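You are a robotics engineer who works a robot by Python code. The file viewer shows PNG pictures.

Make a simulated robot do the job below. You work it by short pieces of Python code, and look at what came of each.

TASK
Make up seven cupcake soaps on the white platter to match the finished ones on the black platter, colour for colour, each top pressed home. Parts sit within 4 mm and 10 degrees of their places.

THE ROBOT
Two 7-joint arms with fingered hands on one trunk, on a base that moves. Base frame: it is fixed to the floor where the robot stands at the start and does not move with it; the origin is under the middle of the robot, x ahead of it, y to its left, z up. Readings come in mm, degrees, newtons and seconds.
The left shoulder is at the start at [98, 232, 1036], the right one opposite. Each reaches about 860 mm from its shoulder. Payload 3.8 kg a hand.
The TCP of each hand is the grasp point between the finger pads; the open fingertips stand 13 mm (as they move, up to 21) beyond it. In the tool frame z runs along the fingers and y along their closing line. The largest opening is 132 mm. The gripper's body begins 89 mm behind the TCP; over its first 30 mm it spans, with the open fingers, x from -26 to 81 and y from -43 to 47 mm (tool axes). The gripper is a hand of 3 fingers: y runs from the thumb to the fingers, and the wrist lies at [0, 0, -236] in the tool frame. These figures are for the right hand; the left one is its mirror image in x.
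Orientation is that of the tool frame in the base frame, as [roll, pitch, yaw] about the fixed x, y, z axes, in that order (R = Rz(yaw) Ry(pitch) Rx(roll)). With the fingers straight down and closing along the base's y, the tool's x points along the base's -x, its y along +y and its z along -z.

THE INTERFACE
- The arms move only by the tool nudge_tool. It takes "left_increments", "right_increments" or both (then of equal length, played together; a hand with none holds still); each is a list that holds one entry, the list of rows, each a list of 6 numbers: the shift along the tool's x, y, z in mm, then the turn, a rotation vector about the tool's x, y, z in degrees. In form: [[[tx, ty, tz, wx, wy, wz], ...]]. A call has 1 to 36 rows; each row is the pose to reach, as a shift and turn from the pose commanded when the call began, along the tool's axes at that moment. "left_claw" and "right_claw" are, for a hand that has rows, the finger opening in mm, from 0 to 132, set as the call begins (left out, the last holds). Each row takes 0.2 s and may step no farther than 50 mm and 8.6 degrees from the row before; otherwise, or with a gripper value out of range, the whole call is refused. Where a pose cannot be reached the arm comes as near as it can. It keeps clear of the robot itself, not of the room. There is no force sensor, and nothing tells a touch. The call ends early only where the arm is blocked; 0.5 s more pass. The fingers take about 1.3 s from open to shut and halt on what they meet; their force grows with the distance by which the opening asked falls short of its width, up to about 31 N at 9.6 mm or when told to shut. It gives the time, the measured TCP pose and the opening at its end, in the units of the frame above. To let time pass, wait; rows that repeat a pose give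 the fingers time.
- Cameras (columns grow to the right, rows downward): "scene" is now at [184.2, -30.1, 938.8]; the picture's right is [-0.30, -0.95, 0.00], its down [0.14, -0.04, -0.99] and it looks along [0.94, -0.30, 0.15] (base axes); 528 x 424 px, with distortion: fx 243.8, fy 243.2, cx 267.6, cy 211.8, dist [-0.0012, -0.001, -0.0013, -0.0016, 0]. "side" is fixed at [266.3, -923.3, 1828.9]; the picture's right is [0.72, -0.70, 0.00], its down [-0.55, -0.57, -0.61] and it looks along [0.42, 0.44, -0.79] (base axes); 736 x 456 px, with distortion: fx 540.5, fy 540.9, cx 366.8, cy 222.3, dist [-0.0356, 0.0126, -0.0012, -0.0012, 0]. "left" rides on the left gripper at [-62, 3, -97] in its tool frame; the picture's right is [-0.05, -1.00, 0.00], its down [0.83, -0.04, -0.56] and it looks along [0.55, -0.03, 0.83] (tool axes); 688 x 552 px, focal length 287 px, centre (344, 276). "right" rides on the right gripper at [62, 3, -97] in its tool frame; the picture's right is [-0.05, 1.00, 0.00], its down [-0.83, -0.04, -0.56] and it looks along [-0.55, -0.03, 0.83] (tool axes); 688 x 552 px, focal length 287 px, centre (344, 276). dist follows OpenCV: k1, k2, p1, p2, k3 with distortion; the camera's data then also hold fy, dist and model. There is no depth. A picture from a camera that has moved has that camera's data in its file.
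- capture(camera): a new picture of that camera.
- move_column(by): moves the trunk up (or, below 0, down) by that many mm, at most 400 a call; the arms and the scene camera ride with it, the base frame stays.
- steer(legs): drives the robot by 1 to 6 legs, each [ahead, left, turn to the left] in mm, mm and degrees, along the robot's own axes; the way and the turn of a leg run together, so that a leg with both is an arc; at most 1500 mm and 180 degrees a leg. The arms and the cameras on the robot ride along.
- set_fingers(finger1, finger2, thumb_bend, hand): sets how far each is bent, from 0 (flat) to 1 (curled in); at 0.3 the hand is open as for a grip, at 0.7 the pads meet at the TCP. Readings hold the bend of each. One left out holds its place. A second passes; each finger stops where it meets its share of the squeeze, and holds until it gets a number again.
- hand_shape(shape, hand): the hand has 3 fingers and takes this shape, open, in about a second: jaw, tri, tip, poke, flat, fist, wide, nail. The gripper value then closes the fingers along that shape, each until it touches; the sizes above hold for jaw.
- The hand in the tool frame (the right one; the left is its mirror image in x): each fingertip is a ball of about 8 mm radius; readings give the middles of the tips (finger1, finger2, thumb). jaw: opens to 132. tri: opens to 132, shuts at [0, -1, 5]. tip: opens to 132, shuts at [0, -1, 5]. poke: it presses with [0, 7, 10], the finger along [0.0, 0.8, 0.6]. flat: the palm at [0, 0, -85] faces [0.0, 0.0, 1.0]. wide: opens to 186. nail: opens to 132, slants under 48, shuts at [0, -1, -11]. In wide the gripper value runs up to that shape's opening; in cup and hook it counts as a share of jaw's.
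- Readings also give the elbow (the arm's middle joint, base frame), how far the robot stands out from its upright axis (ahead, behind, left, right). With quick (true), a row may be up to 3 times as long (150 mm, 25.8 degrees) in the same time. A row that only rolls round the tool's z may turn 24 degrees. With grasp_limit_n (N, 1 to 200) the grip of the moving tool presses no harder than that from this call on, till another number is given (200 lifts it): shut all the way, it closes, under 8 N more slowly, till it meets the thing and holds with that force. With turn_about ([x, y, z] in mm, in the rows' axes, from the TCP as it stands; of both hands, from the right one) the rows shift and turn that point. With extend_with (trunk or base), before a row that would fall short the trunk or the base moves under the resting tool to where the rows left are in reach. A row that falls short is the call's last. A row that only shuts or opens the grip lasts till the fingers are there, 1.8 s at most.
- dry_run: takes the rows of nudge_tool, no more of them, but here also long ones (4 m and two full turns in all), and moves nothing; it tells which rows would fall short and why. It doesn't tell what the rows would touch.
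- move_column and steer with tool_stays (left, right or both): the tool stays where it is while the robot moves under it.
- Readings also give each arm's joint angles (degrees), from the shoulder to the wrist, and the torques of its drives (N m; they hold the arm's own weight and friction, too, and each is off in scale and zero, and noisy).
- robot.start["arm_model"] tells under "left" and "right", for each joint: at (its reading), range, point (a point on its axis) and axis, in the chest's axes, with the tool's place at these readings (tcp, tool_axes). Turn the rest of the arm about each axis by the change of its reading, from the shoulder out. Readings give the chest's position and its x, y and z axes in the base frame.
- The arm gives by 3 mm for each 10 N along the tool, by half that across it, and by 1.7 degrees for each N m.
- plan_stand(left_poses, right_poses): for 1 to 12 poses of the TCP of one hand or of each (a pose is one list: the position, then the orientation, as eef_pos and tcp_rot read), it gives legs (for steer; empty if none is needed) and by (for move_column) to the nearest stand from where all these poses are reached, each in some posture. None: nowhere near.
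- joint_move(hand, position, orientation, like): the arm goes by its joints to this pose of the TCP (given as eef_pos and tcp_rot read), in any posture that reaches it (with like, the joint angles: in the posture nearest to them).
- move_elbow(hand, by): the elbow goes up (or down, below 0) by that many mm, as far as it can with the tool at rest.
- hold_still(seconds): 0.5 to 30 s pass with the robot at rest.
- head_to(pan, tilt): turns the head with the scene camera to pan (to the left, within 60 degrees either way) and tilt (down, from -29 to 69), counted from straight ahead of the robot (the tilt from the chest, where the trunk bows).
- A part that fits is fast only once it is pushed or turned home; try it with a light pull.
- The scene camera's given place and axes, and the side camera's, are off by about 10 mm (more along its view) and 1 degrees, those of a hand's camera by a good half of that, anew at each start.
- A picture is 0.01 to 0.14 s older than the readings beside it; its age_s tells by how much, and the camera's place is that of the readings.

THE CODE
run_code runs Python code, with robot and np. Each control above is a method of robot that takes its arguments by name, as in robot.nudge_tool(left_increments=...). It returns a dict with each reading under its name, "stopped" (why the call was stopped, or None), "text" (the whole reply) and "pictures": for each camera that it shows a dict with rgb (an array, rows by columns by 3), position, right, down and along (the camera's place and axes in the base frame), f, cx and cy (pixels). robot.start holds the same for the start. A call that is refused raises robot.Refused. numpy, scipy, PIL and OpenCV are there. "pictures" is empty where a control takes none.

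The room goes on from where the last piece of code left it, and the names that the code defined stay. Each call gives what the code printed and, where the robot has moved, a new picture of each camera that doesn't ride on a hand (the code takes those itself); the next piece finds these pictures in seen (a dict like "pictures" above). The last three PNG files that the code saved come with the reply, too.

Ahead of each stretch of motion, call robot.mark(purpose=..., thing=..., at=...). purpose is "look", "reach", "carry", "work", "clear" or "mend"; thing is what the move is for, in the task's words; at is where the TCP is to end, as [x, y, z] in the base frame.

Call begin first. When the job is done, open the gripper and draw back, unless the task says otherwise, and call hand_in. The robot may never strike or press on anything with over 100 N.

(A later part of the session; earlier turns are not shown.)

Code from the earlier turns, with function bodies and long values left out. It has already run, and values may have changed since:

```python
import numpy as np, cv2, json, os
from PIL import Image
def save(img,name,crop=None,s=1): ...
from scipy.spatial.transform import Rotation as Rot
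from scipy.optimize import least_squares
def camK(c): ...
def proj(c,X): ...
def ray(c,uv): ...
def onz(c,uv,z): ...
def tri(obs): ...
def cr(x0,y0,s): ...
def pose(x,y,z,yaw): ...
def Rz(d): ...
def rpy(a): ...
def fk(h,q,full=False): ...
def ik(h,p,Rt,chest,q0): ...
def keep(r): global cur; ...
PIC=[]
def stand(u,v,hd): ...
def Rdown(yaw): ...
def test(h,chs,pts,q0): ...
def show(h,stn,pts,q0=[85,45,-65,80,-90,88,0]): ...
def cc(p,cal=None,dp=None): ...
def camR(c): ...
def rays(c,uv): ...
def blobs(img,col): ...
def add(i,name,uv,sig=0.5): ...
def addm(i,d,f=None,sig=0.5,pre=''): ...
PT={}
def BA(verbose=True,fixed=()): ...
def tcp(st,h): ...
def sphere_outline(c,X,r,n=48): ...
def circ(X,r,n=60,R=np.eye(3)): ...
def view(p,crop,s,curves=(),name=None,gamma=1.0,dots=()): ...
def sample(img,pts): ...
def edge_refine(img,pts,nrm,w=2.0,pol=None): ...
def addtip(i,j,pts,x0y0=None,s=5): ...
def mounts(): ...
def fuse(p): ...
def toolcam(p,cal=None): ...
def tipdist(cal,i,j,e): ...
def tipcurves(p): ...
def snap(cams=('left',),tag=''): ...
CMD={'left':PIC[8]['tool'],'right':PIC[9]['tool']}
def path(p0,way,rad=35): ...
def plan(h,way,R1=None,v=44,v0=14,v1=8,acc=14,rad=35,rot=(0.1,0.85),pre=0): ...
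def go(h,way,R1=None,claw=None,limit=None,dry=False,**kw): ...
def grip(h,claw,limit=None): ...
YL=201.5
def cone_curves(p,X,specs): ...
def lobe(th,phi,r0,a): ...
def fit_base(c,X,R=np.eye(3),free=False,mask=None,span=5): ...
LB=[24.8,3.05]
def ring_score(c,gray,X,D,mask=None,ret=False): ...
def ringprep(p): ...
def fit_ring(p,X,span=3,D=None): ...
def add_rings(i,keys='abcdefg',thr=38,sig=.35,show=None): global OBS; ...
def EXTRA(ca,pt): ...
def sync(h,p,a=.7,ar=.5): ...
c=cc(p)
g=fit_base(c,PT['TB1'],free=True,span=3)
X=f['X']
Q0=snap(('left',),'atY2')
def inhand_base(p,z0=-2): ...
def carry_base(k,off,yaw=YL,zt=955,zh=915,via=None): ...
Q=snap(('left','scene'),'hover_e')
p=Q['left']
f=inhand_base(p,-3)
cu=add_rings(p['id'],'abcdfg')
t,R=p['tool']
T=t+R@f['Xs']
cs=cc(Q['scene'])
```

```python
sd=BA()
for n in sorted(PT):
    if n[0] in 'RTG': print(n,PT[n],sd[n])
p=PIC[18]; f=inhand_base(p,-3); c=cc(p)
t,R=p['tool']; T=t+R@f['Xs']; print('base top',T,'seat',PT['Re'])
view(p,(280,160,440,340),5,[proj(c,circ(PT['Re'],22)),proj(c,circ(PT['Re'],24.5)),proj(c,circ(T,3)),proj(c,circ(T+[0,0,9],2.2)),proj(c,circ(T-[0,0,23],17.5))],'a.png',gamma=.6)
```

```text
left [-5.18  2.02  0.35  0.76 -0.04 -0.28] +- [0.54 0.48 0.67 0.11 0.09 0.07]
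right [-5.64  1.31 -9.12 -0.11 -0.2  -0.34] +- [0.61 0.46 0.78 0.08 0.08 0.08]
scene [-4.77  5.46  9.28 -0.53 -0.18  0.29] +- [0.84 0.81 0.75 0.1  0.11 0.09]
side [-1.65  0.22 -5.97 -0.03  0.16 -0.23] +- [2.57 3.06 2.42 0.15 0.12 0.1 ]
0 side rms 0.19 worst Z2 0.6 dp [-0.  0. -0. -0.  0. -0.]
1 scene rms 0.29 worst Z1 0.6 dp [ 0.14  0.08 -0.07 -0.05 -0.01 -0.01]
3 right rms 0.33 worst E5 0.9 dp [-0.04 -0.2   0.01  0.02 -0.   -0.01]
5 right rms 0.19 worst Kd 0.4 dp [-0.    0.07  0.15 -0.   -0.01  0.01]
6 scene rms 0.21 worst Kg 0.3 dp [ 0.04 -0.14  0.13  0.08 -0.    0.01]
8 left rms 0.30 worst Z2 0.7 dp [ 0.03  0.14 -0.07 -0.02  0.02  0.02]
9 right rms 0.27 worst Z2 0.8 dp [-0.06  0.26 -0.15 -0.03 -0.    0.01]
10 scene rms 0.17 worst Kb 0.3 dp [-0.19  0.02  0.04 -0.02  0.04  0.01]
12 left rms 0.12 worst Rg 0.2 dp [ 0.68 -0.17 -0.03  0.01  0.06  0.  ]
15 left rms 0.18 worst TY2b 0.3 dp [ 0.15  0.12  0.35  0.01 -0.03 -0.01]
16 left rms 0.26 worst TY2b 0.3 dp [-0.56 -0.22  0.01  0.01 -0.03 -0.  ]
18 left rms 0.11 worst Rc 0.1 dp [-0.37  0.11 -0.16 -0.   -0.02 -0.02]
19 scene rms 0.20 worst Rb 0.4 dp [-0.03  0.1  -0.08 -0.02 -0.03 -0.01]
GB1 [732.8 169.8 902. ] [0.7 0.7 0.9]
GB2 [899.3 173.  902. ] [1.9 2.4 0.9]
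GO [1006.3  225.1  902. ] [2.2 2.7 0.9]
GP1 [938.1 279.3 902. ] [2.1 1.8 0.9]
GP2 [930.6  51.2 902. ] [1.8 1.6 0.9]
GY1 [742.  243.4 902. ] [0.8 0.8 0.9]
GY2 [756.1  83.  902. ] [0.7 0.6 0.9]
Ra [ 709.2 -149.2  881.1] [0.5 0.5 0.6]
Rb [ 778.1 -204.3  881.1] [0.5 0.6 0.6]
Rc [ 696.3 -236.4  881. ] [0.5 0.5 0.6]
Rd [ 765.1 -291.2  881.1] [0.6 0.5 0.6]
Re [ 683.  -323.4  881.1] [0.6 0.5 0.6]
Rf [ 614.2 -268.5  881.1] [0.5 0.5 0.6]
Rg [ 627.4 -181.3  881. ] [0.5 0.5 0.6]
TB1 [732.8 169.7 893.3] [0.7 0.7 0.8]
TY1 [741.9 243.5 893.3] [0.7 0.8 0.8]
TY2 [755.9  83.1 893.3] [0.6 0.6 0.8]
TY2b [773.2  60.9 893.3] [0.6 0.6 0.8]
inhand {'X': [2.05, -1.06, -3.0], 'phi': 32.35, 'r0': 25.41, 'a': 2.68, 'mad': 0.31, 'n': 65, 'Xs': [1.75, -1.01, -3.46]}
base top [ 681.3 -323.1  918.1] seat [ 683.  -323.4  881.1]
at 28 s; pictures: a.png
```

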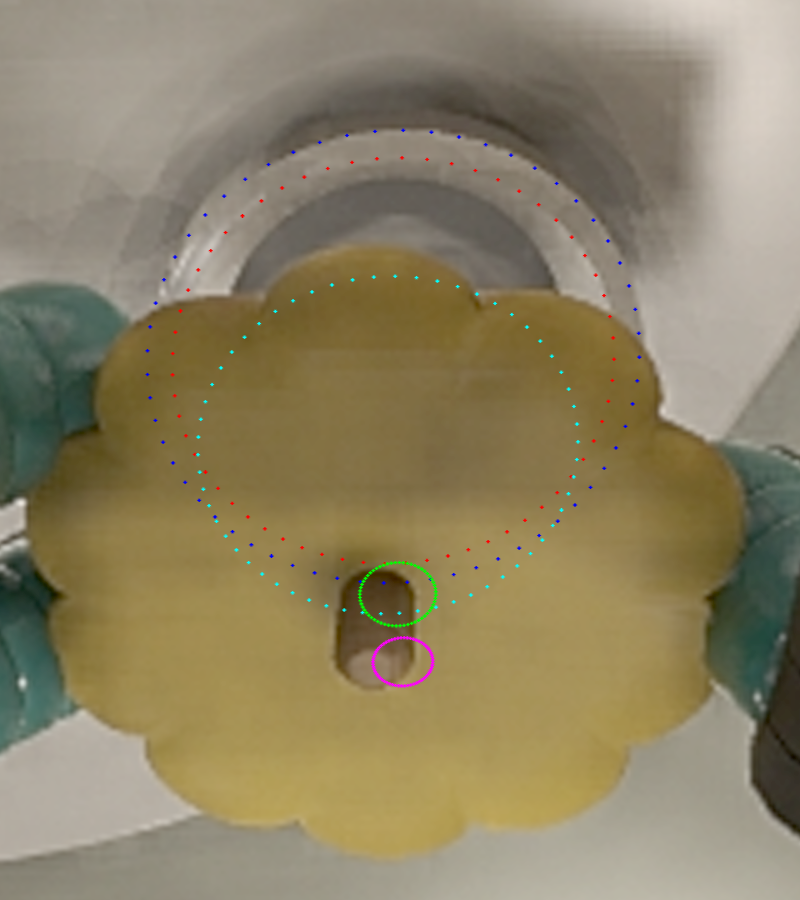

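```python
def fit_base6(c,X0,R0_=np.eye(3),mask=None,span=4):
    X=np.array(X0,float); R=R0_.copy()
    for it in range(4):
        f=fit_base(c,X,R,free=True,mask=mask,span=span if it==0 else 1); d=rays(c,f['uv'])
        def res(x):
            Rr_=Rot.from_rotvec(R@np.r_[x[3:5],0]).as_matrix()@R; n=Rr_[:,2]; Cn=x[:3]
            pts=c['position']+d*(((Cn-c['position'])@n)/(d@n))[:,None]; e=(pts-Cn)@Rr_
            return np.linalg.norm(e[:,:2],axis=1)-lobe(np.arctan2(e[:,1],e[:,0]),x[5],*LB)
        s=least_squares(res,np.r_[f['X'],0,0,np.radians(f['phi'])],loss='cauchy',f_scale=.25,x_scale=[1,1,1,.03,.03,.03])
        X=s.x[:3]; R=Rot.from_rotvec(R@np.r_[s.x[3:5],0]).as_matrix()@R
    return dict(X=X,R=R,n=int((np.abs(s.fun)<.5).sum()),N=len(s.fun),mad=np.median(np.abs(s.fun)),uv=f['uv'],phi=np.degrees(s.x[5])%36)
LB=[24.85,3.1]
mk=lambda th:(np.abs(np.degrees(th)-90)>32)&(np.abs(np.degrees(th)-270)>8)
def inhand6(p,mask=mk,X0=(0.5,-.5,-2.5)):
    c=toolcam(p); f=fit_base6(c,X0,mask=mask); n=f['R'][:,2]; f['foot']=f['X']+23*n
    print('inhand top',f['X'],'tilt x,y',np.degrees(np.arcsin(n[:2])),'foot',f['foot'],f['n'],f['N'],round(f['mad'],2),'phi',round(f['phi']))
    f['cu']=[f['uv'],proj(c,circ(f['X']-1*n,3,R=f['R'],n=16)),proj(c,circ(f['X']-10*n,2,R=f['R'],n=16))]; return f
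ims=[]
for i in (16,17,18):
    f=inhand6(PIC[i],None if i==16 else mk); ims.append(view(PIC[i],(275,195,440,345),3,f['cu'],gamma=.7))
Image.fromarray(np.hstack(ims)).save('a.png')
```

```text
inhand top [ 0.6 -0.3 -1.9] tilt x,y [ 0.6 -0.3] foot [ 0.8 -0.5 21.1] 119 120 0.11 phi 32
inhand top [ 0.3  0.3 -3.6] tilt x,y [ 0.5 -2.8] foot [ 0.5 -0.9 19.4] 94 94 0.11 phi 31
inhand top [ 0.2  0.2 -5.6] tilt x,y [-1.1 -4. ] foot [-0.2 -1.4 17.3] 89 94 0.08 phi 30
at 28 s; pictures: a.png
```

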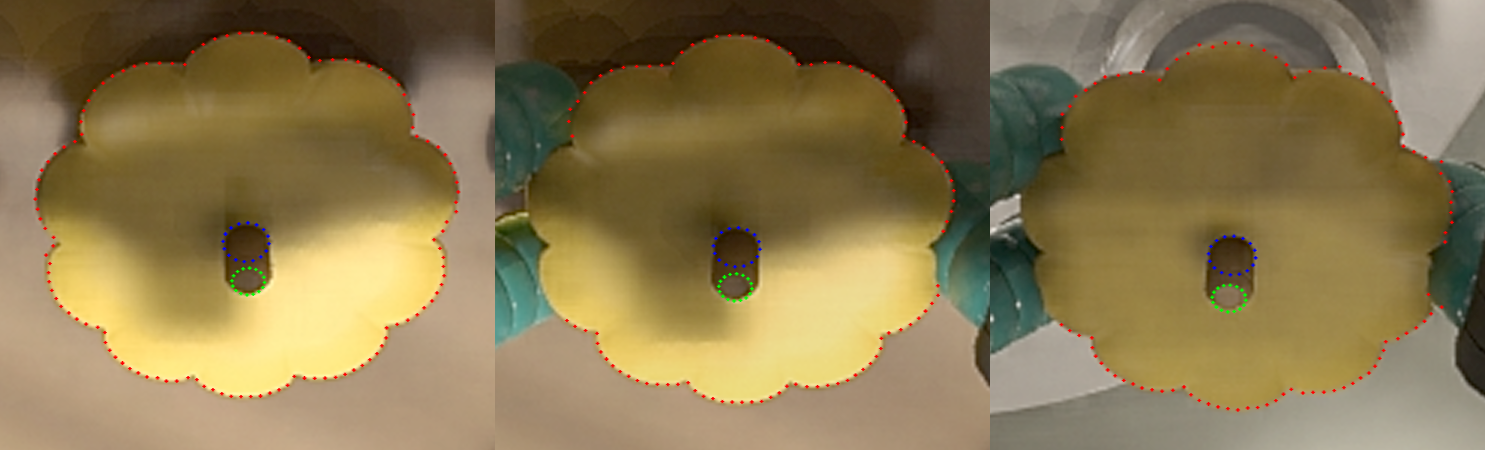

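```python
def seat_base(k,p,f,dz=1.3):
    sync('left',p); R1=CMD['left'][1]; R1=Rdown(Rot.from_matrix(R1).as_euler('xyz',degrees=True)[2])
    tg=PT['R'+k]+[0,0,-7+dz]-R1@f['foot']; p0=CMD['left'][0]; print('target',tg,'shift',tg-p0)
    robot.mark(purpose='carry',thing=THING,at=[float(v) for v in tg])
    return go('left',[[tg[0],tg[1],(p0[2]+tg[2])/2],tg],R1,rad=6,v0=8,v1=4,acc=5)
THING='yellow base'
r=seat_base('e',PIC[18],f,1.5)
p=snap(('left',),'seat_e')['left']; f=inhand6(p,X0=(0,0,-5)); t,R=p['tool']; print('top',t+R@f['X'],'foot',t+R@f['foot'],PT['Re'],r['left_joint torques'])
view(p,(200,150,500,400),3,f['cu'],'a.png',gamma=.7)
```

```text
target [ 682.3 -322.2  892.9] shift [ -0.2  -0.5 -21.9]
left 4 rows t 29.4 pos [ 682.4 -322.8  894.2] err [ 0.1 -0.6  1.3] rot err [-0.13  0.06 -0.03] open 35.1
inhand top [ 1.9  1.4 -6.7] tilt x,y [-0.9 -1.9] foot [ 1.5  0.6 16.3] 49 93 0.47 phi 18
top [ 679.5 -322.1  900.8] foot [ 680.1 -322.7  877.8] [ 683.  -323.4  881.1] [17.09, 5.36, 5.3, -0.03, -0.08, -0.1, -0.01]
at 29 s; pictures: scene, side, a.png
```

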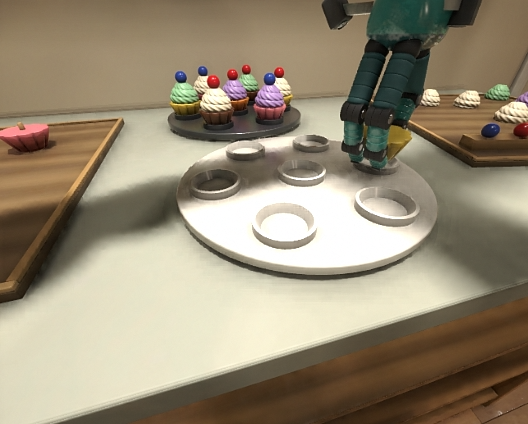

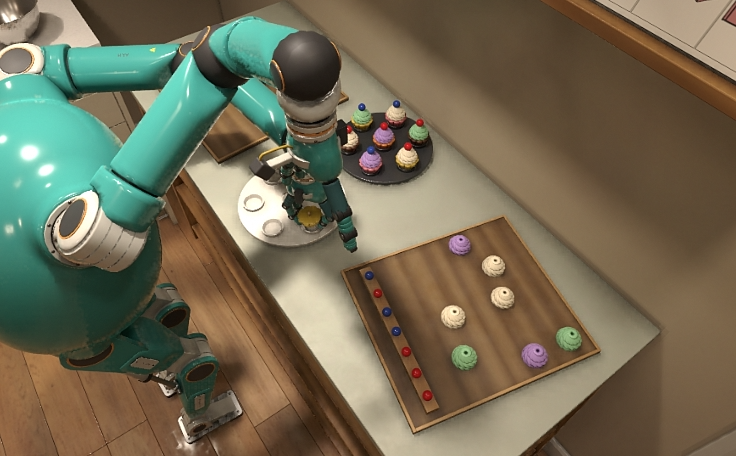

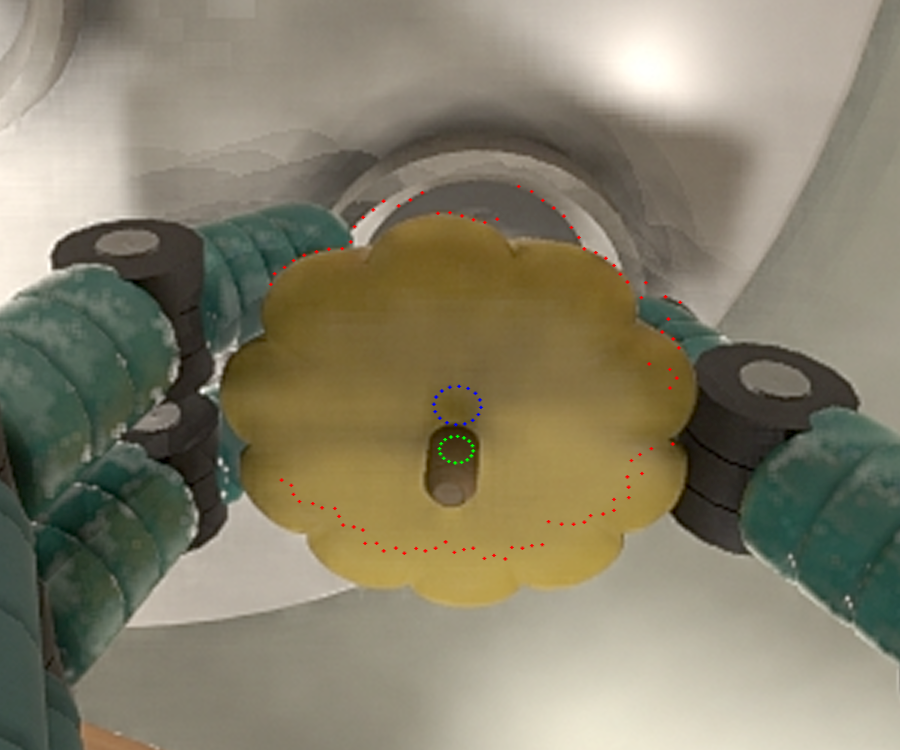

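```python
f=inhand6(p,None,X0=(0,0,-14)); t,R=p['tool']; print('top',t+R@f['X'],'foot',t+R@f['foot'],PT['Re'],r['left_fingertips'])
view(p,(200,150,500,400),3,f['cu'],'a.png',gamma=.7)
ps=snap(('scene',),'seat_e')['scene']; cs=cc(ps)
view(ps,(310,90,450,190),8,[proj(cs,circ(t+R@f['X'],27.9,R=R@f['R'])),proj(cs,circ(t+R@f['foot'],17.5,R=R@f['R'])),proj(cs,circ(PT['Re'],22))],'b.png',gamma=.7)
```

```text
inhand top [  0.    2.1 -17.2] tilt x,y [-0.2 -4.1] foot [-0.   0.5  5.7] 108 120 0.13 phi 28
top [ 681.  -320.7  911.3] foot [ 681.6 -322.3  888.4] [ 683.  -323.4  881.1] [[-12.2, 24.8, 4.3], [12.3, 24.1, 4.4], [-0.8, -23.0, 2.7]]
at 29 s; pictures: a.png, b.png
```

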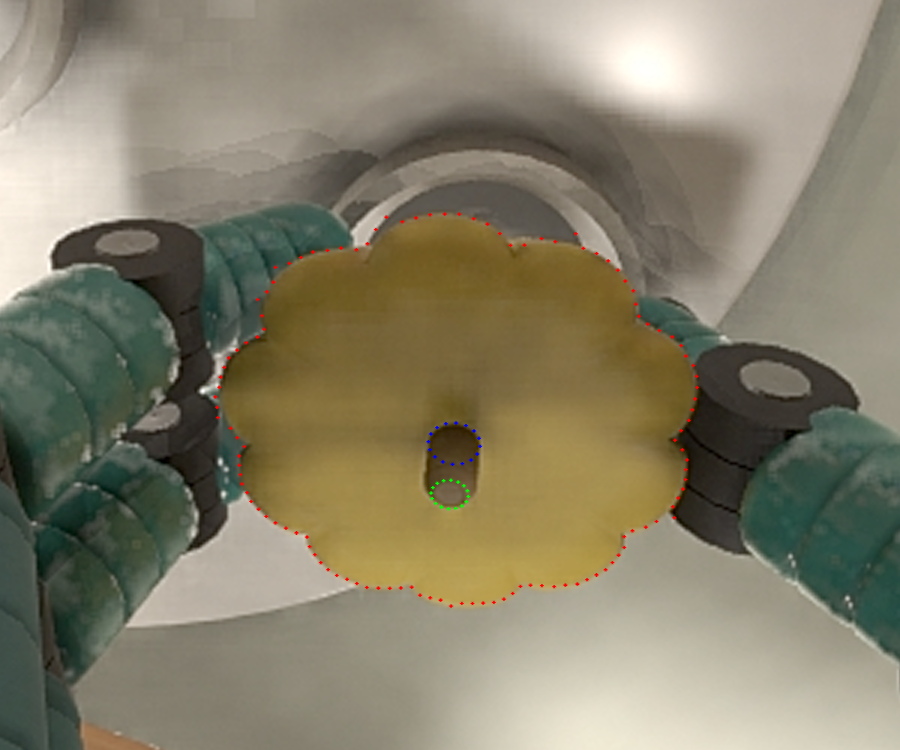

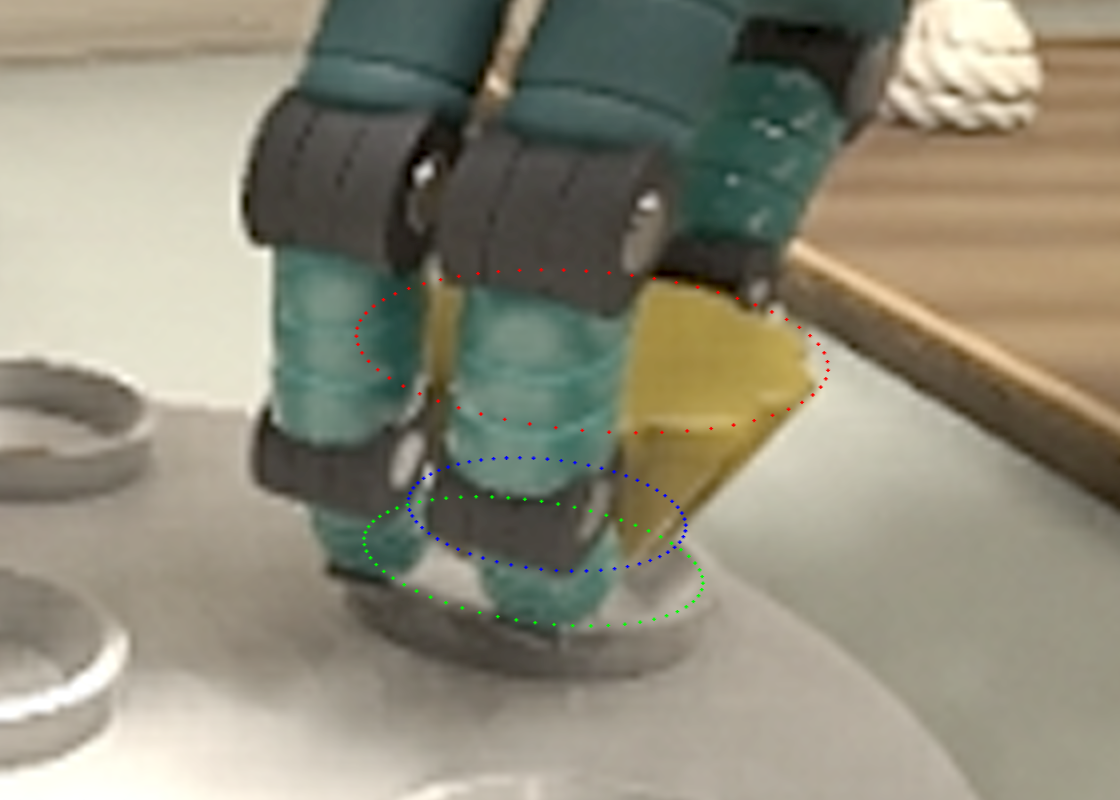

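```python
c0=CMD['left'][0]
robot.mark(purpose='carry',thing='yellow base',at=[float(c0[0]+1.3),float(c0[1]-0.6),float(c0[2]+.5)])
r=go('left',[c0+[1.3,-0.6,0.5]],claw=46,v0=1,v1=1,acc=0.5)
p=snap(('left',),'seat_e')['left']
best=None
for z in (-4,-8,-12):
    g=inhand6(p,None,X0=(0,0,z))
    if best is None or g['n']>best['n']: best=g
f=best; t,R=p['tool']; print('top',t+R@f['X'],'foot',t+R@f['foot'],PT['Re'],r['left_fingertips'])
view(p,(200,150,500,400),3,f['cu'],'a.png',gamma=.7)
```

```text
left 2 rows t 30.9 pos [ 684.1 -322.   894.2] err [0.5 0.8 0.8] rot err [-0.04  0.09  0.17] open 43.5
inhand top [-0.4  1.3 -8.9] tilt x,y [-1.6 -2. ] foot [-1.1  0.5 14. ] 107 120 0.13 phi 29
inhand top [-0.5  1.3 -9. ] tilt x,y [-1.6 -2.2] foot [-1.1  0.5 14. ] 106 120 0.11 phi 29
inhand top [ -2.4   0.4 -10.7] tilt x,y [-1.1  1.1] foot [-2.9  0.8 12.3] 81 118 0.28 phi 31
top [ 684.4 -321.5  904.1] foot [ 685.3 -322.   881.2] [ 683.  -323.4  881.1] [[-12.0, 27.7, 5.0], [11.7, 29.5, 4.9], [0.4, -28.4, 2.7]]
at 31 s; pictures: scene, side, a.png
```

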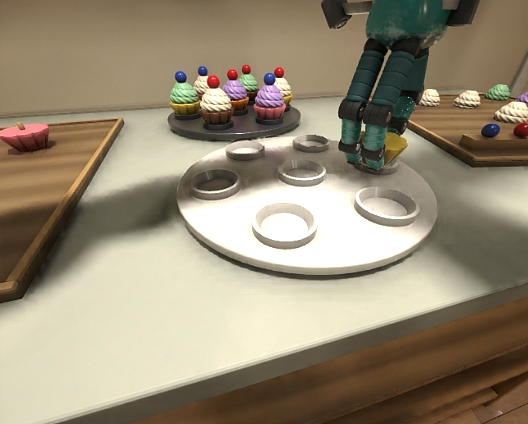

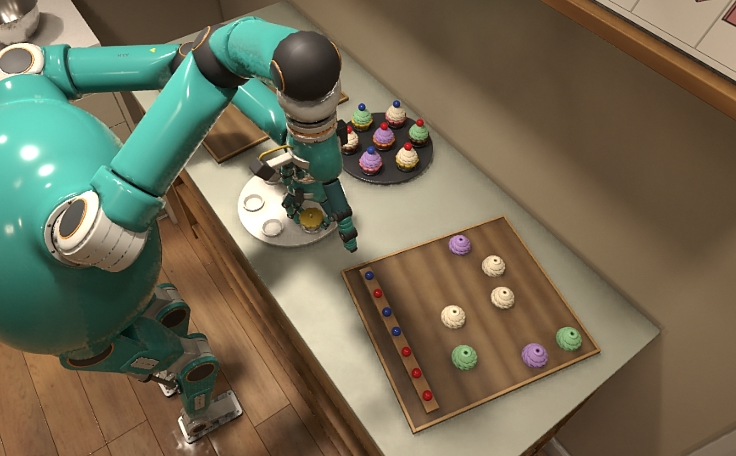

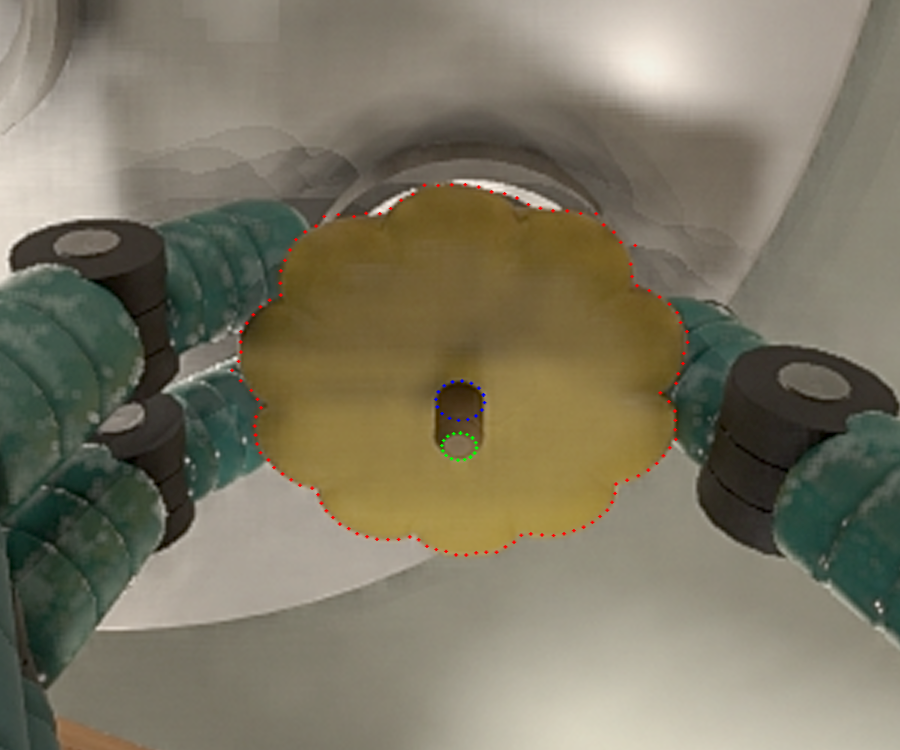

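```python
robot.mark(purpose='clear',thing='yellow base',at=[float(v) for v in CMD['left'][0]])
r=grip('left',72)
p=snap(('left',),'rel_e')['left']; f=inhand6(p,None,X0=(0,0,-3)); t,R=p['tool']; print('top',t+R@f['X'],'foot',t+R@f['foot'],PT['Re'])
view(p,(200,150,500,400),3,f['cu'],'a.png',gamma=.7)
```

```text
grip t 31.7 open 70.0 tips [[-12.4, 42.8, 5.5], [12.0, 43.2, 4.8], [0.2, -45.1, 3.5]] err [0.2 0.8 0.9]
inhand top [ 0.6  0.  -4.5] tilt x,y [0.4 0.1] foot [ 0.8  0.1 18.5] 114 120 0.14 phi 28
top [ 683.6 -323.   899.9] foot [ 683.4 -323.1  876.9] [ 683.  -323.4  881.1]
at 32 s; pictures: scene, side, a.png
```

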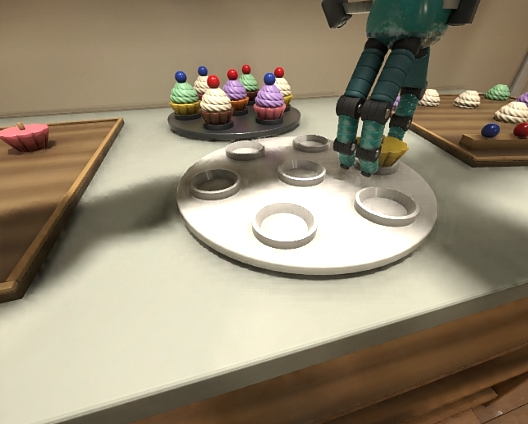

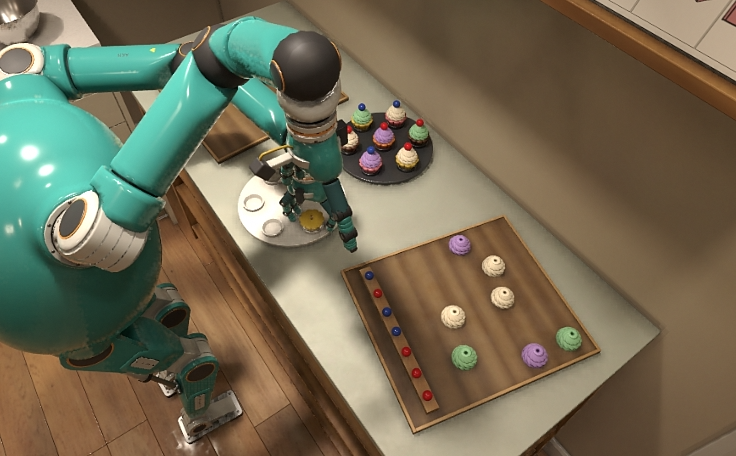

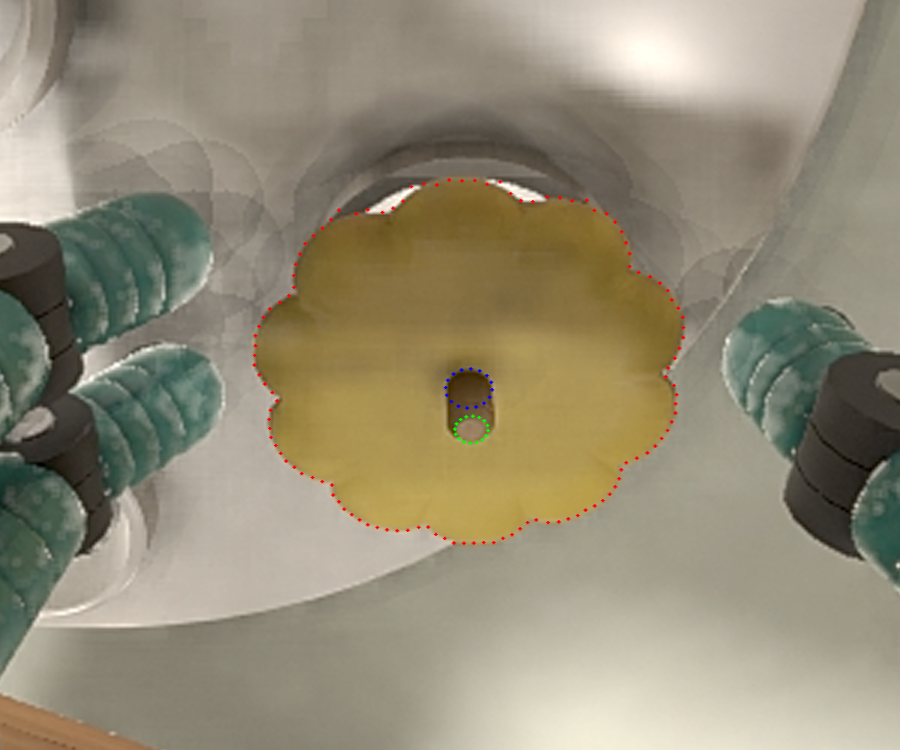

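```python
SEATED={'e':t+R@f['X']}
ZT=893.5
def find_base(p,X0,span=6):
    c=cc(p); best=None
    f=fit_base(c,[X0[0],X0[1],ZT],free=True,span=span)
    if f['n']<90:
        for dx in (-24,-12,0,12,24):
            for dy in (-24,-12,0,12,24):
                g=fit_base(c,[X0[0]+dx,X0[1]+dy,ZT],free=True,span=6)
                if g['n']>f['n']: f=g
    print('found',f['X'],'vs',np.array(X0)[:2],'n',f['n'],'r',round(f['r0']+f['a'],2),'phi',round(f['phi'])); return f
def approach_base(name,thing,yaw,via=None):
    global THING; THING=thing
    X=PT.get('T'+name,PT['G'+name]); p0=CMD['left'][0]
    robot.mark(purpose='reach',thing=thing,at=[float(X[0]),float(X[1]),894.5])
    r=go('left',[[p0[0],p0[1],955]]+(via or [])+[[X[0],X[1],958],[X[0],X[1],935]],Rdown(yaw),claw=74,rad=25,v0=14,v1=10,rot=(.15,.85))
    assert not r['stopped']
    p=snap(('left',),'hover'+name)['left']; f=find_base(p,X); return p,f
def descend_base(p,f,yaw,z=894.5):
    assert f['n']>85
    sync('left',p); X=f['X']
    r=go('left',[[X[0],X[1],922],[X[0],X[1],z]],Rdown(yaw),rad=10,v0=10,acc=6,v1=7)
    p=snap(('left',),'at')['left']; g=inhand6(p,None,X0=(0,0,0.5))
    ok=g['n']>85 and np.abs(g['X'][:2]).max()<3.5 and np.linalg.norm(tcp(r,'left')[0]-CMD['left'][0])<3
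    return p,g,ok
sync('left',p)
p,f=approach_base('B1','brown base',231.5)
i1=view(p,(120,100,560,400),1.7,[f['uv']],gamma=.7)
p,g,ok=descend_base(p,f,231.5)
if ok:
    r=grip('left',42.5); p=snap(('left',),'grip')['left']; g=inhand6(p,X0=(0,0,0))
Image.fromarray(np.hstack([i1,view(p,(120,100,560,400),1.7,g['cu'],gamma=.7)])).save('a.png')
```

```text
left 16 rows t 35.3 pos [731.  170.6 934.4] err [-1.8  0.9 -0.6] rot err [-0.22  0.05 -0.1 ] open 72.7
found [732.5 170.7 893.5] vs [732.8 169.7] n 113 r 28.0 phi 36
left 4 rows t 36.5 pos [733.  170.7 893.5] err [ 0.5  0.  -1. ] rot err [-0.22  0.05 -0.1 ] open 72.7
inhand top [ 0.1 -0.6  0.1] tilt x,y [0.  0.1] foot [ 0.1 -0.6 23.1] 111 118 0.09 phi 15
grip t 37.8 open 46.2 tips [[-12.9, 31.0, 5.0], [12.1, 30.5, 5.1], [0.3, -29.9, 3.9]] err [ 0.6  0.2 -0.8]
inhand top [ 0.2  1.1 -0.8] tilt x,y [-0.3 -0.5] foot [ 0.1  0.9 22.2] 88 94 0.13 phi 15
at 38 s; pictures: scene, side, a.png
```

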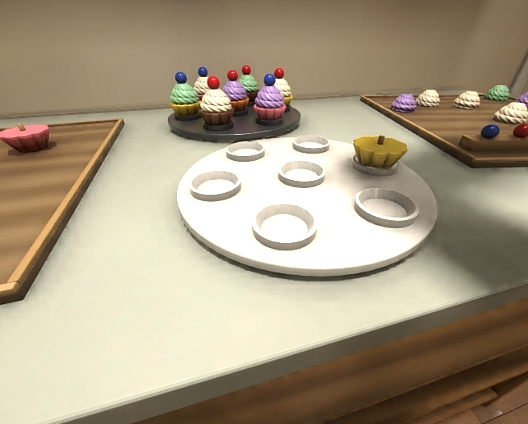

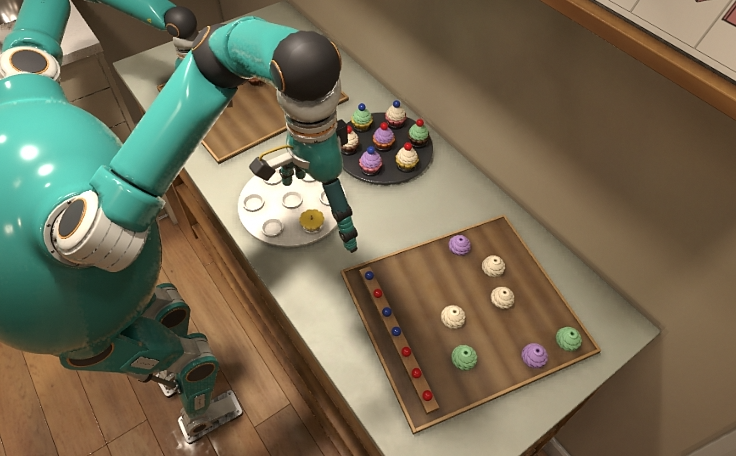

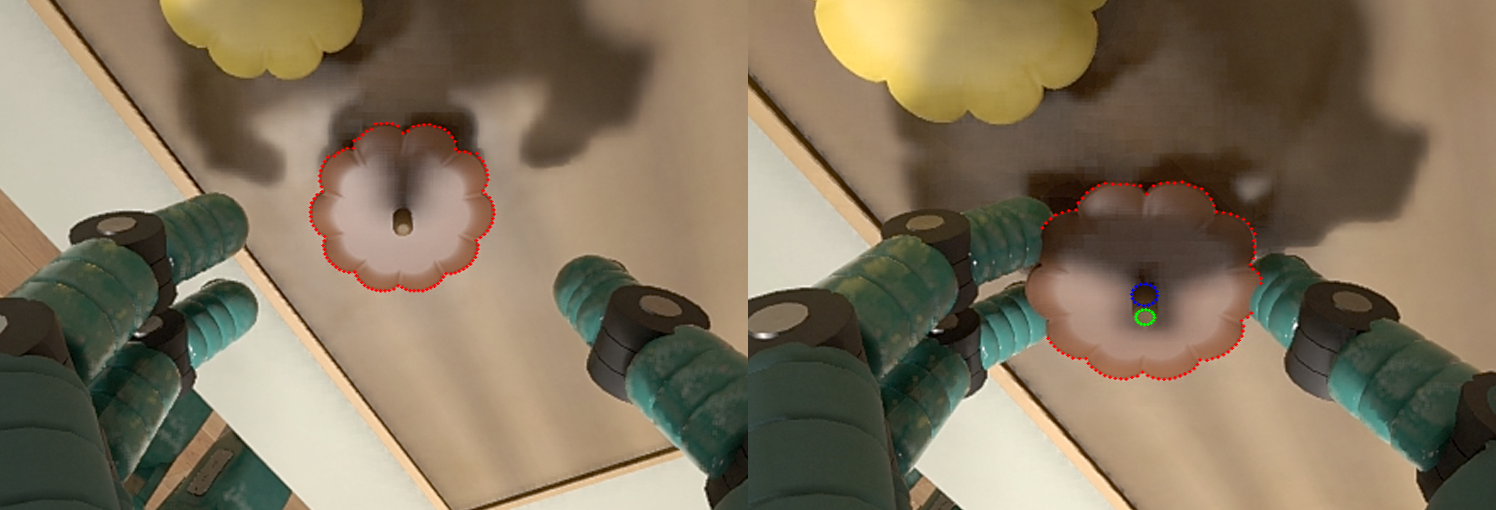

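```python
def best6(p,zs=(-1,-5,-9),mask=mk):
    best=None
    for z in zs:
        g=inhand6(p,mask,X0=(0,0,z))
        if best is None or g['n']>best['n']: best=g
        if g['n']>.85*g['N']: break
    return best
def place_base(k,g,yaw=YL,via=None):
    robot.mark(purpose='carry',thing=THING,at=[float(PT['R'+k][0]),float(PT['R'+k][1]),898.])
    r=carry_base(k,g['foot'],yaw,via=via); assert not r['stopped']
    p=snap(('left',),'hover_'+k)['left']; f=best6(p); assert f['n']>65
    ims=[view(p,(120,100,560,400),1.15,f['cu']+[proj(cc(p),circ(PT['R'+k],24.5))],gamma=.7)]
    sync('left',p); R1=Rdown(yaw); tg=np.r_[PT['R'+k][:2],899.9-23+0.3]-R1@f['foot']; p0=CMD['left'][0]; print('target',tg,'shift',tg-p0)
    assert tg[2]>892
    r=go('left',[[tg[0],tg[1],(p0[2]+tg[2])/2],tg],R1,rad=6,v0=8,v1=4,acc=5)
    p=snap(('left',),'seat_'+k)['left']; f=best6(p); t,R=p['tool']; ft=t+R@f['foot']; print('foot',ft,'off',(ft-PT['R'+k])[:2])
    ims.append(view(p,(120,100,560,400),1.15,f['cu'],gamma=.7))
    if f['n']>65 and ft[2]<881.5 and np.linalg.norm((ft-PT['R'+k])[:2])<3.5:
        robot.mark(purpose='clear',thing=THING,at=[float(v) for v in tg])
        r=grip('left',70); p=snap(('left',),'rel_'+k)['left']; f=best6(p,(-2,-5),None); t,R=p['tool']; SEATED[k]=t+R@f['X']; print('SEATED',k,SEATED[k],'off',(SEATED[k]-PT['R'+k])[:2]); sync('left',p)
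        ims.append(view(p,(120,100,560,400),1.15,f['cu'],gamma=.7))
    Image.fromarray(np.hstack(ims)).save('b.png')
place_base('d',g)
```

```text
left 16 rows t 41.5 pos [ 766.1 -290.4  913. ] err [ 0.6  1.6 -2. ] rot err [ 0.26 -0.11  0.1 ] open 44.4
inhand top [ 0.1  0.2 -0.9] tilt x,y [-1.  -1.7] foot [-0.3 -0.5 22.1] 85 88 0.1 phi 14
target [ 764.6 -290.9  899.3] shift [ -1.2   0.5 -14.5]
left 3 rows t 42.4 pos [ 765.9 -291.6  899.1] err [ 1.3 -0.7 -0.2] rot err [ 0.2  -0.24  0.1 ] open 44.4
inhand top [ 0.1  0.2 -1. ] tilt x,y [-1.1 -1.6] foot [-0.4 -0.5 21.9] 88 94 0.12 phi 14
foot [ 766.1 -291.9  877.3] off [ 1.1 -0.6]
grip t 43.6 open 68.8 tips [[-12.3, 43.1, 5.0], [12.3, 43.0, 5.2], [-1.0, -43.6, 4.7]] err [ 1.1 -0.9 -0.4]
inhand top [0.1 0.4 0.4] tilt x,y [0.7 0.1] foot [ 0.3  0.4 23.4] 112 120 0.09 phi 14
SEATED d [ 765.1 -291.5  898.7] off [ 0.1 -0.2]
at 44 s; pictures: scene, side, b.png
```

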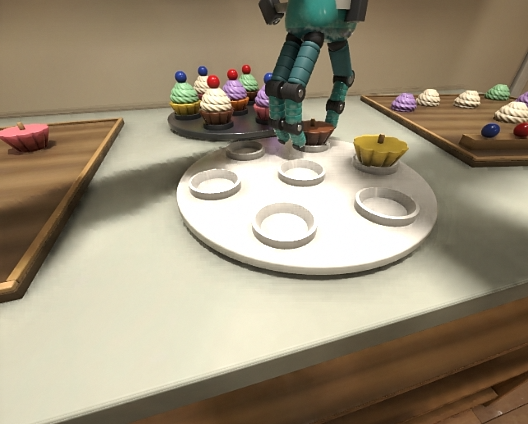

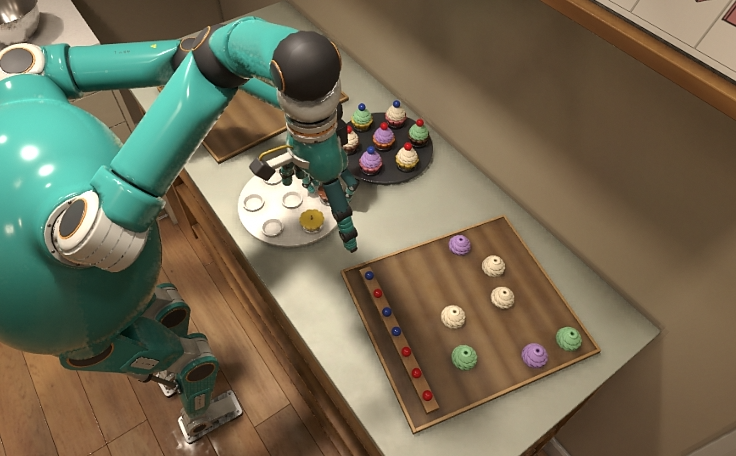

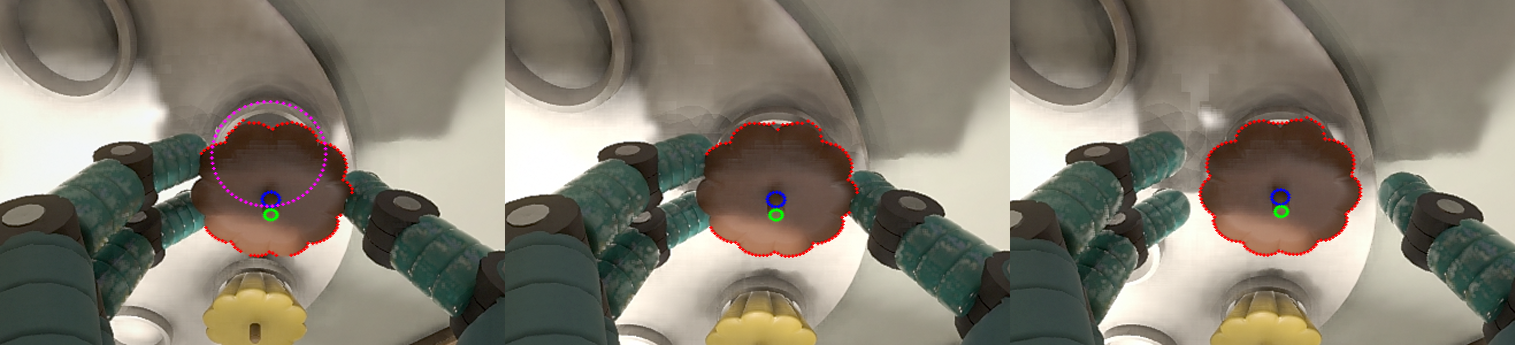

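```python
X=PT['GO']; p0=CMD['left'][0]
d=go('left',[[p0[0],p0[1],955],[800,-90,960],[X[0],X[1],958],[X[0],X[1],894]],Rdown(190),dry=True); print(d['text'])
def pick_base(name,thing,yaw,via=None):
    p,f=approach_base(name,thing,yaw,via)
    i1=view(p,(0,0,688,480),1.1,[f['uv']],gamma=.7); save(i1,'a.png')
    p2,g,ok=descend_base(p,f,yaw)
    if ok:
        r=grip('left',42.5); p2=snap(('left',),'grip')['left']; g=best6(p2)
    Image.fromarray(np.hstack([i1,view(p2,(0,0,688,480),1.1,g['cu'],gamma=.7)])).save('a.png')
    assert ok
    return p,g
if 'every row is in reach' in d['text']:
    ph,g=pick_base('O','orange base',190,[[800,-90,960]])
```

```text
every row is in reach
left fingertips at the last pose, as now bent (base frame): [[1013.0, 269.0, 889.0], [989.0, 265.0, 889.0], [1016.0, 181.0, 890.0]]
left 17 rows t 47.5 pos [1007.3  225.1  933.4] err [ 1.  -0.  -1.6] rot err [-0.02  0.1   0.2 ] open 73.1
found [1008.   229.2  893.5] vs [1006.3  225.1] n 118 r 27.7 phi 26
left 4 rows t 48.7 pos [1008.   227.4  893.2] err [-0.  -1.8 -1.3] rot err [-0.02  0.1  -0.2 ] open 73.1
inhand top [0.5 1.2 1. ] tilt x,y [ 0.3 -0.1] foot [ 0.6  1.2 24. ] 116 120 0.1 phi 20
grip t 50.2 open 45.0 tips [[-11.5, 30.4, 4.9], [12.2, 31.0, 4.7], [-0.5, -31.1, 3.7]] err [ 0.2 -1.9 -0.8]
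inhand top [ 0.8  0.6 -0.3] tilt x,y [-0.  -1.1] foot [ 0.8  0.1 22.7] 88 94 0.12 phi 21
at 50 s; pictures: scene, side, a.png
```

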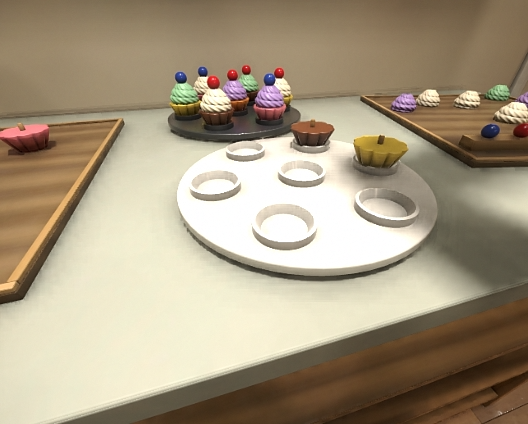

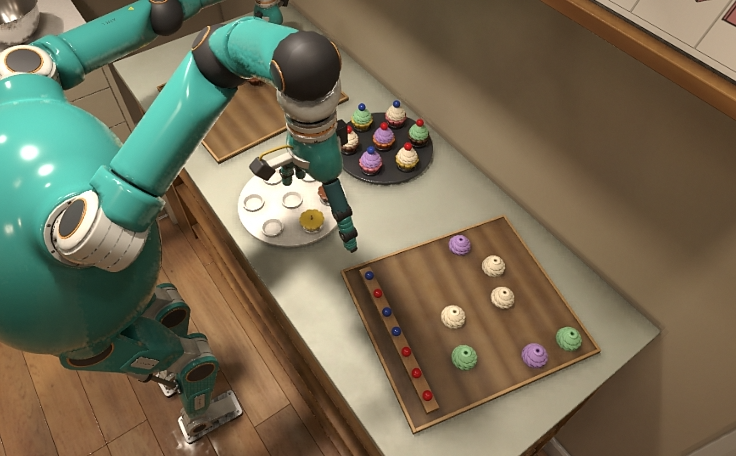

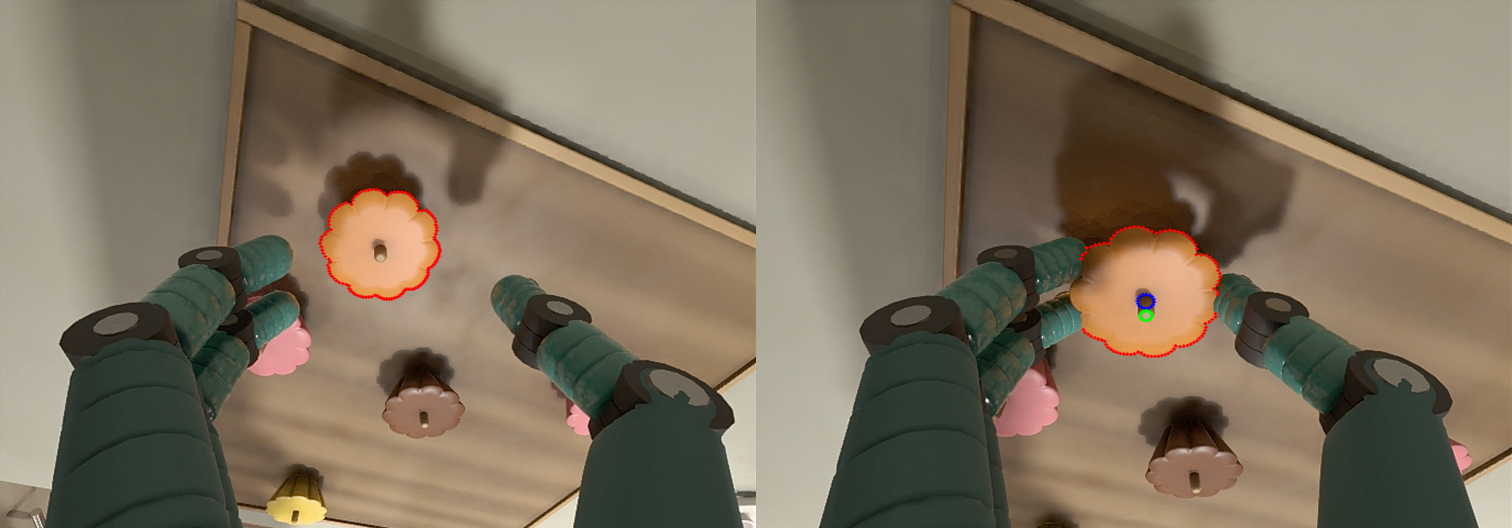

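```python
place_base('c',g)
```

```text
left 18 rows t 54.3 pos [ 698.8 -235.   917.9] err [1.7 1.2 2.9] rot err [-0.41 -0.05 -0.2 ] open 45.0
inhand top [ 1.1 -0.1 -0.4] tilt x,y [-0.4 -1.7] foot [ 0.9 -0.8 22.6] 85 94 0.11 phi 21
target [ 696.8 -235.3  899.8] shift [ -1.    0.2 -16.9]
left 3 rows t 55.4 pos [ 696.6 -235.6  900.4] err [-0.2 -0.3  0.6] rot err [ 0.07 -0.19 -0.3 ] open 44.5
inhand top [ 0.9  0.  -0.8] tilt x,y [-1.1 -1.2] foot [ 0.4 -0.5 22.2] 83 94 0.09 phi 21
foot [ 696.  -236.   877.9] off [-0.3  0.4]
grip t 56.5 open 69.3 tips [[-12.4, 41.7, 4.3], [11.8, 41.4, 5.1], [-0.4, -43.1, 5.4]] err [-0.2 -0.3  0.6]
inhand top [ 0.6 -1.   1.1] tilt x,y [0.6 0.1] foot [ 0.8 -1.  24.1] 116 120 0.1 phi 22
SEATED c [ 696.  -236.6  899.1] off [-0.3 -0.2]
at 57 s; pictures: scene, side, b.png
```

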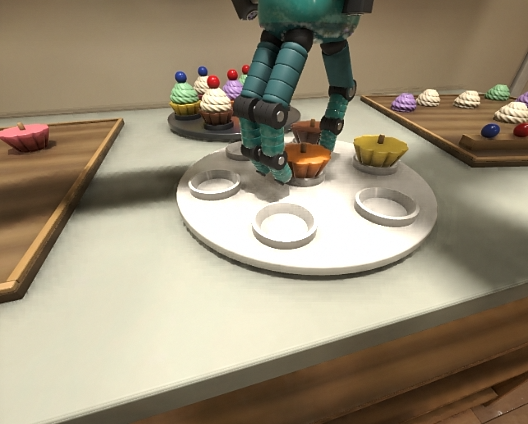

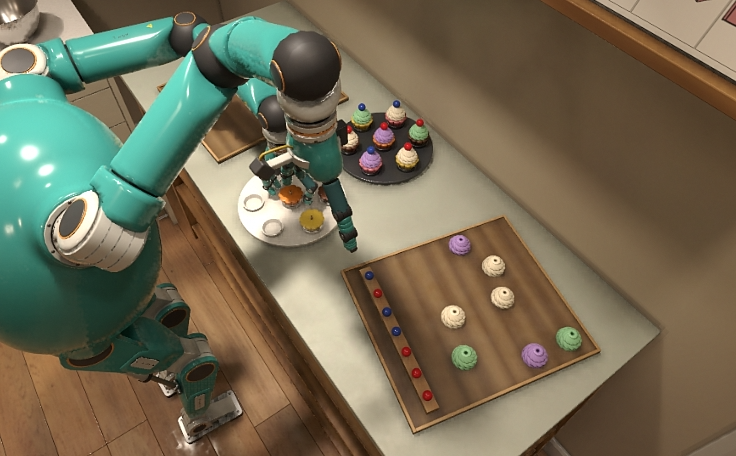

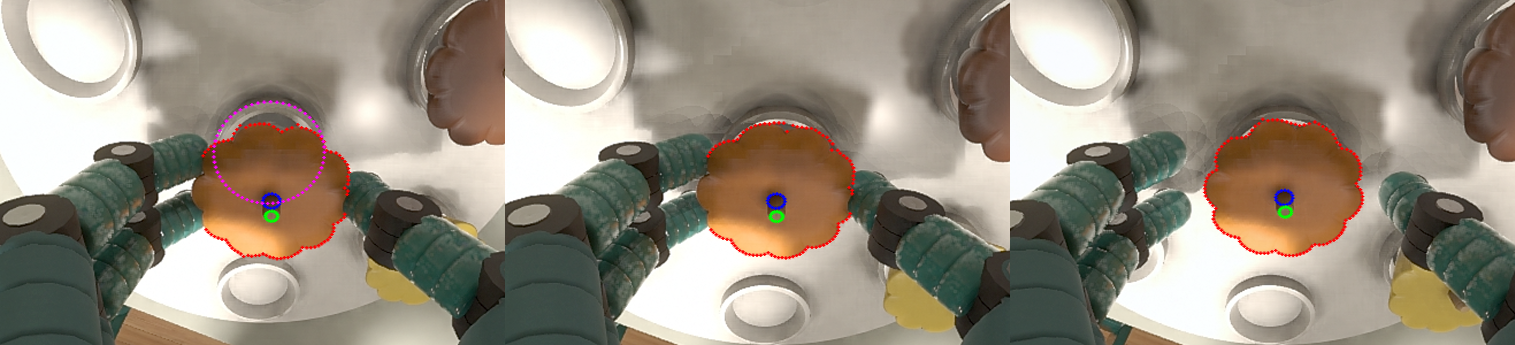

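```python
for n in ('P1','B2'): PT['G'+n]=PT['G'+n]+[1.2,3,0]
PT['GP2']=PT['GP2']+[1,1.5,0]
ph,g=pick_base('P2','pink base',YL)
assert g['n']>65
place_base('f',g)
```

```text
left 13 rows t 59.5 pos [932.9  51.8 935.8] err [ 1.3 -0.9  0.8] rot err [ 0.07 -0.19 -0.3 ] open 73.4
found [930.1  53.1 893.5] vs [931.6  52.7] n 120 r 27.85 phi 18
left 4 rows t 60.6 pos [929.2  52.8 894.9] err [-0.9 -0.3  0.4] rot err [0.24 0.2  0.3 ] open 73.4
inhand top [-0.5 -1.2  1.8] tilt x,y [ 0.8 -0.3] foot [-0.2 -1.4 24.8] 115 120 0.12 phi 3
grip t 62.3 open 45.1 tips [[-12.2, 30.7, 4.8], [11.1, 31.8, 5.5], [-0.3, -29.9, 3.9]] err [-0.9 -0.4  0.6]
inhand top [-0.9  0.8  0.3] tilt x,y [ 1.5 -1.7] foot [-0.3  0.2 23.3] 87 94 0.12 phi 5
left 16 rows t 66.0 pos [ 612.8 -270.2  914. ] err [-1.2 -1.5 -1. ] rot err [-0.2   0.24  0.3 ] open 44.1
inhand top [-0.9  0.4  0.4] tilt x,y [ 1.9 -1.3] foot [-0.1 -0.2 23.3] 89 94 0.11 phi 5
target [ 614.  -268.4  900.5] shift [  0.2   1.4 -13.8]
left 3 rows t 67.1 pos [ 615.6 -268.   900.2] err [ 1.6  0.4 -0.3] rot err [ 0.22 -0.02 -0.1 ] open 44.6
inhand top [-0.9  0.5  0.1] tilt x,y [ 1.8 -1.5] foot [-0.2 -0.1 23. ] 90 94 0.11 phi 5
foot [ 615.3 -268.6  877. ] off [ 1.1 -0.1]
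grip t 68.3 open 69.3 tips [[-11.7, 42.4, 4.3], [11.9, 42.5, 3.5], [0.0, -44.4, 3.7]] err [ 2.   0.7 -0.1]
inhand top [0.4 0.  1.2] tilt x,y [ 0.9 -0.5] foot [ 0.7 -0.2 24.2] 113 120 0.13 phi 5
SEATED f [ 615.2 -268.5  899.1] off [ 1. -0.]
at 68 s; pictures: scene, side, a.png, b.png
```

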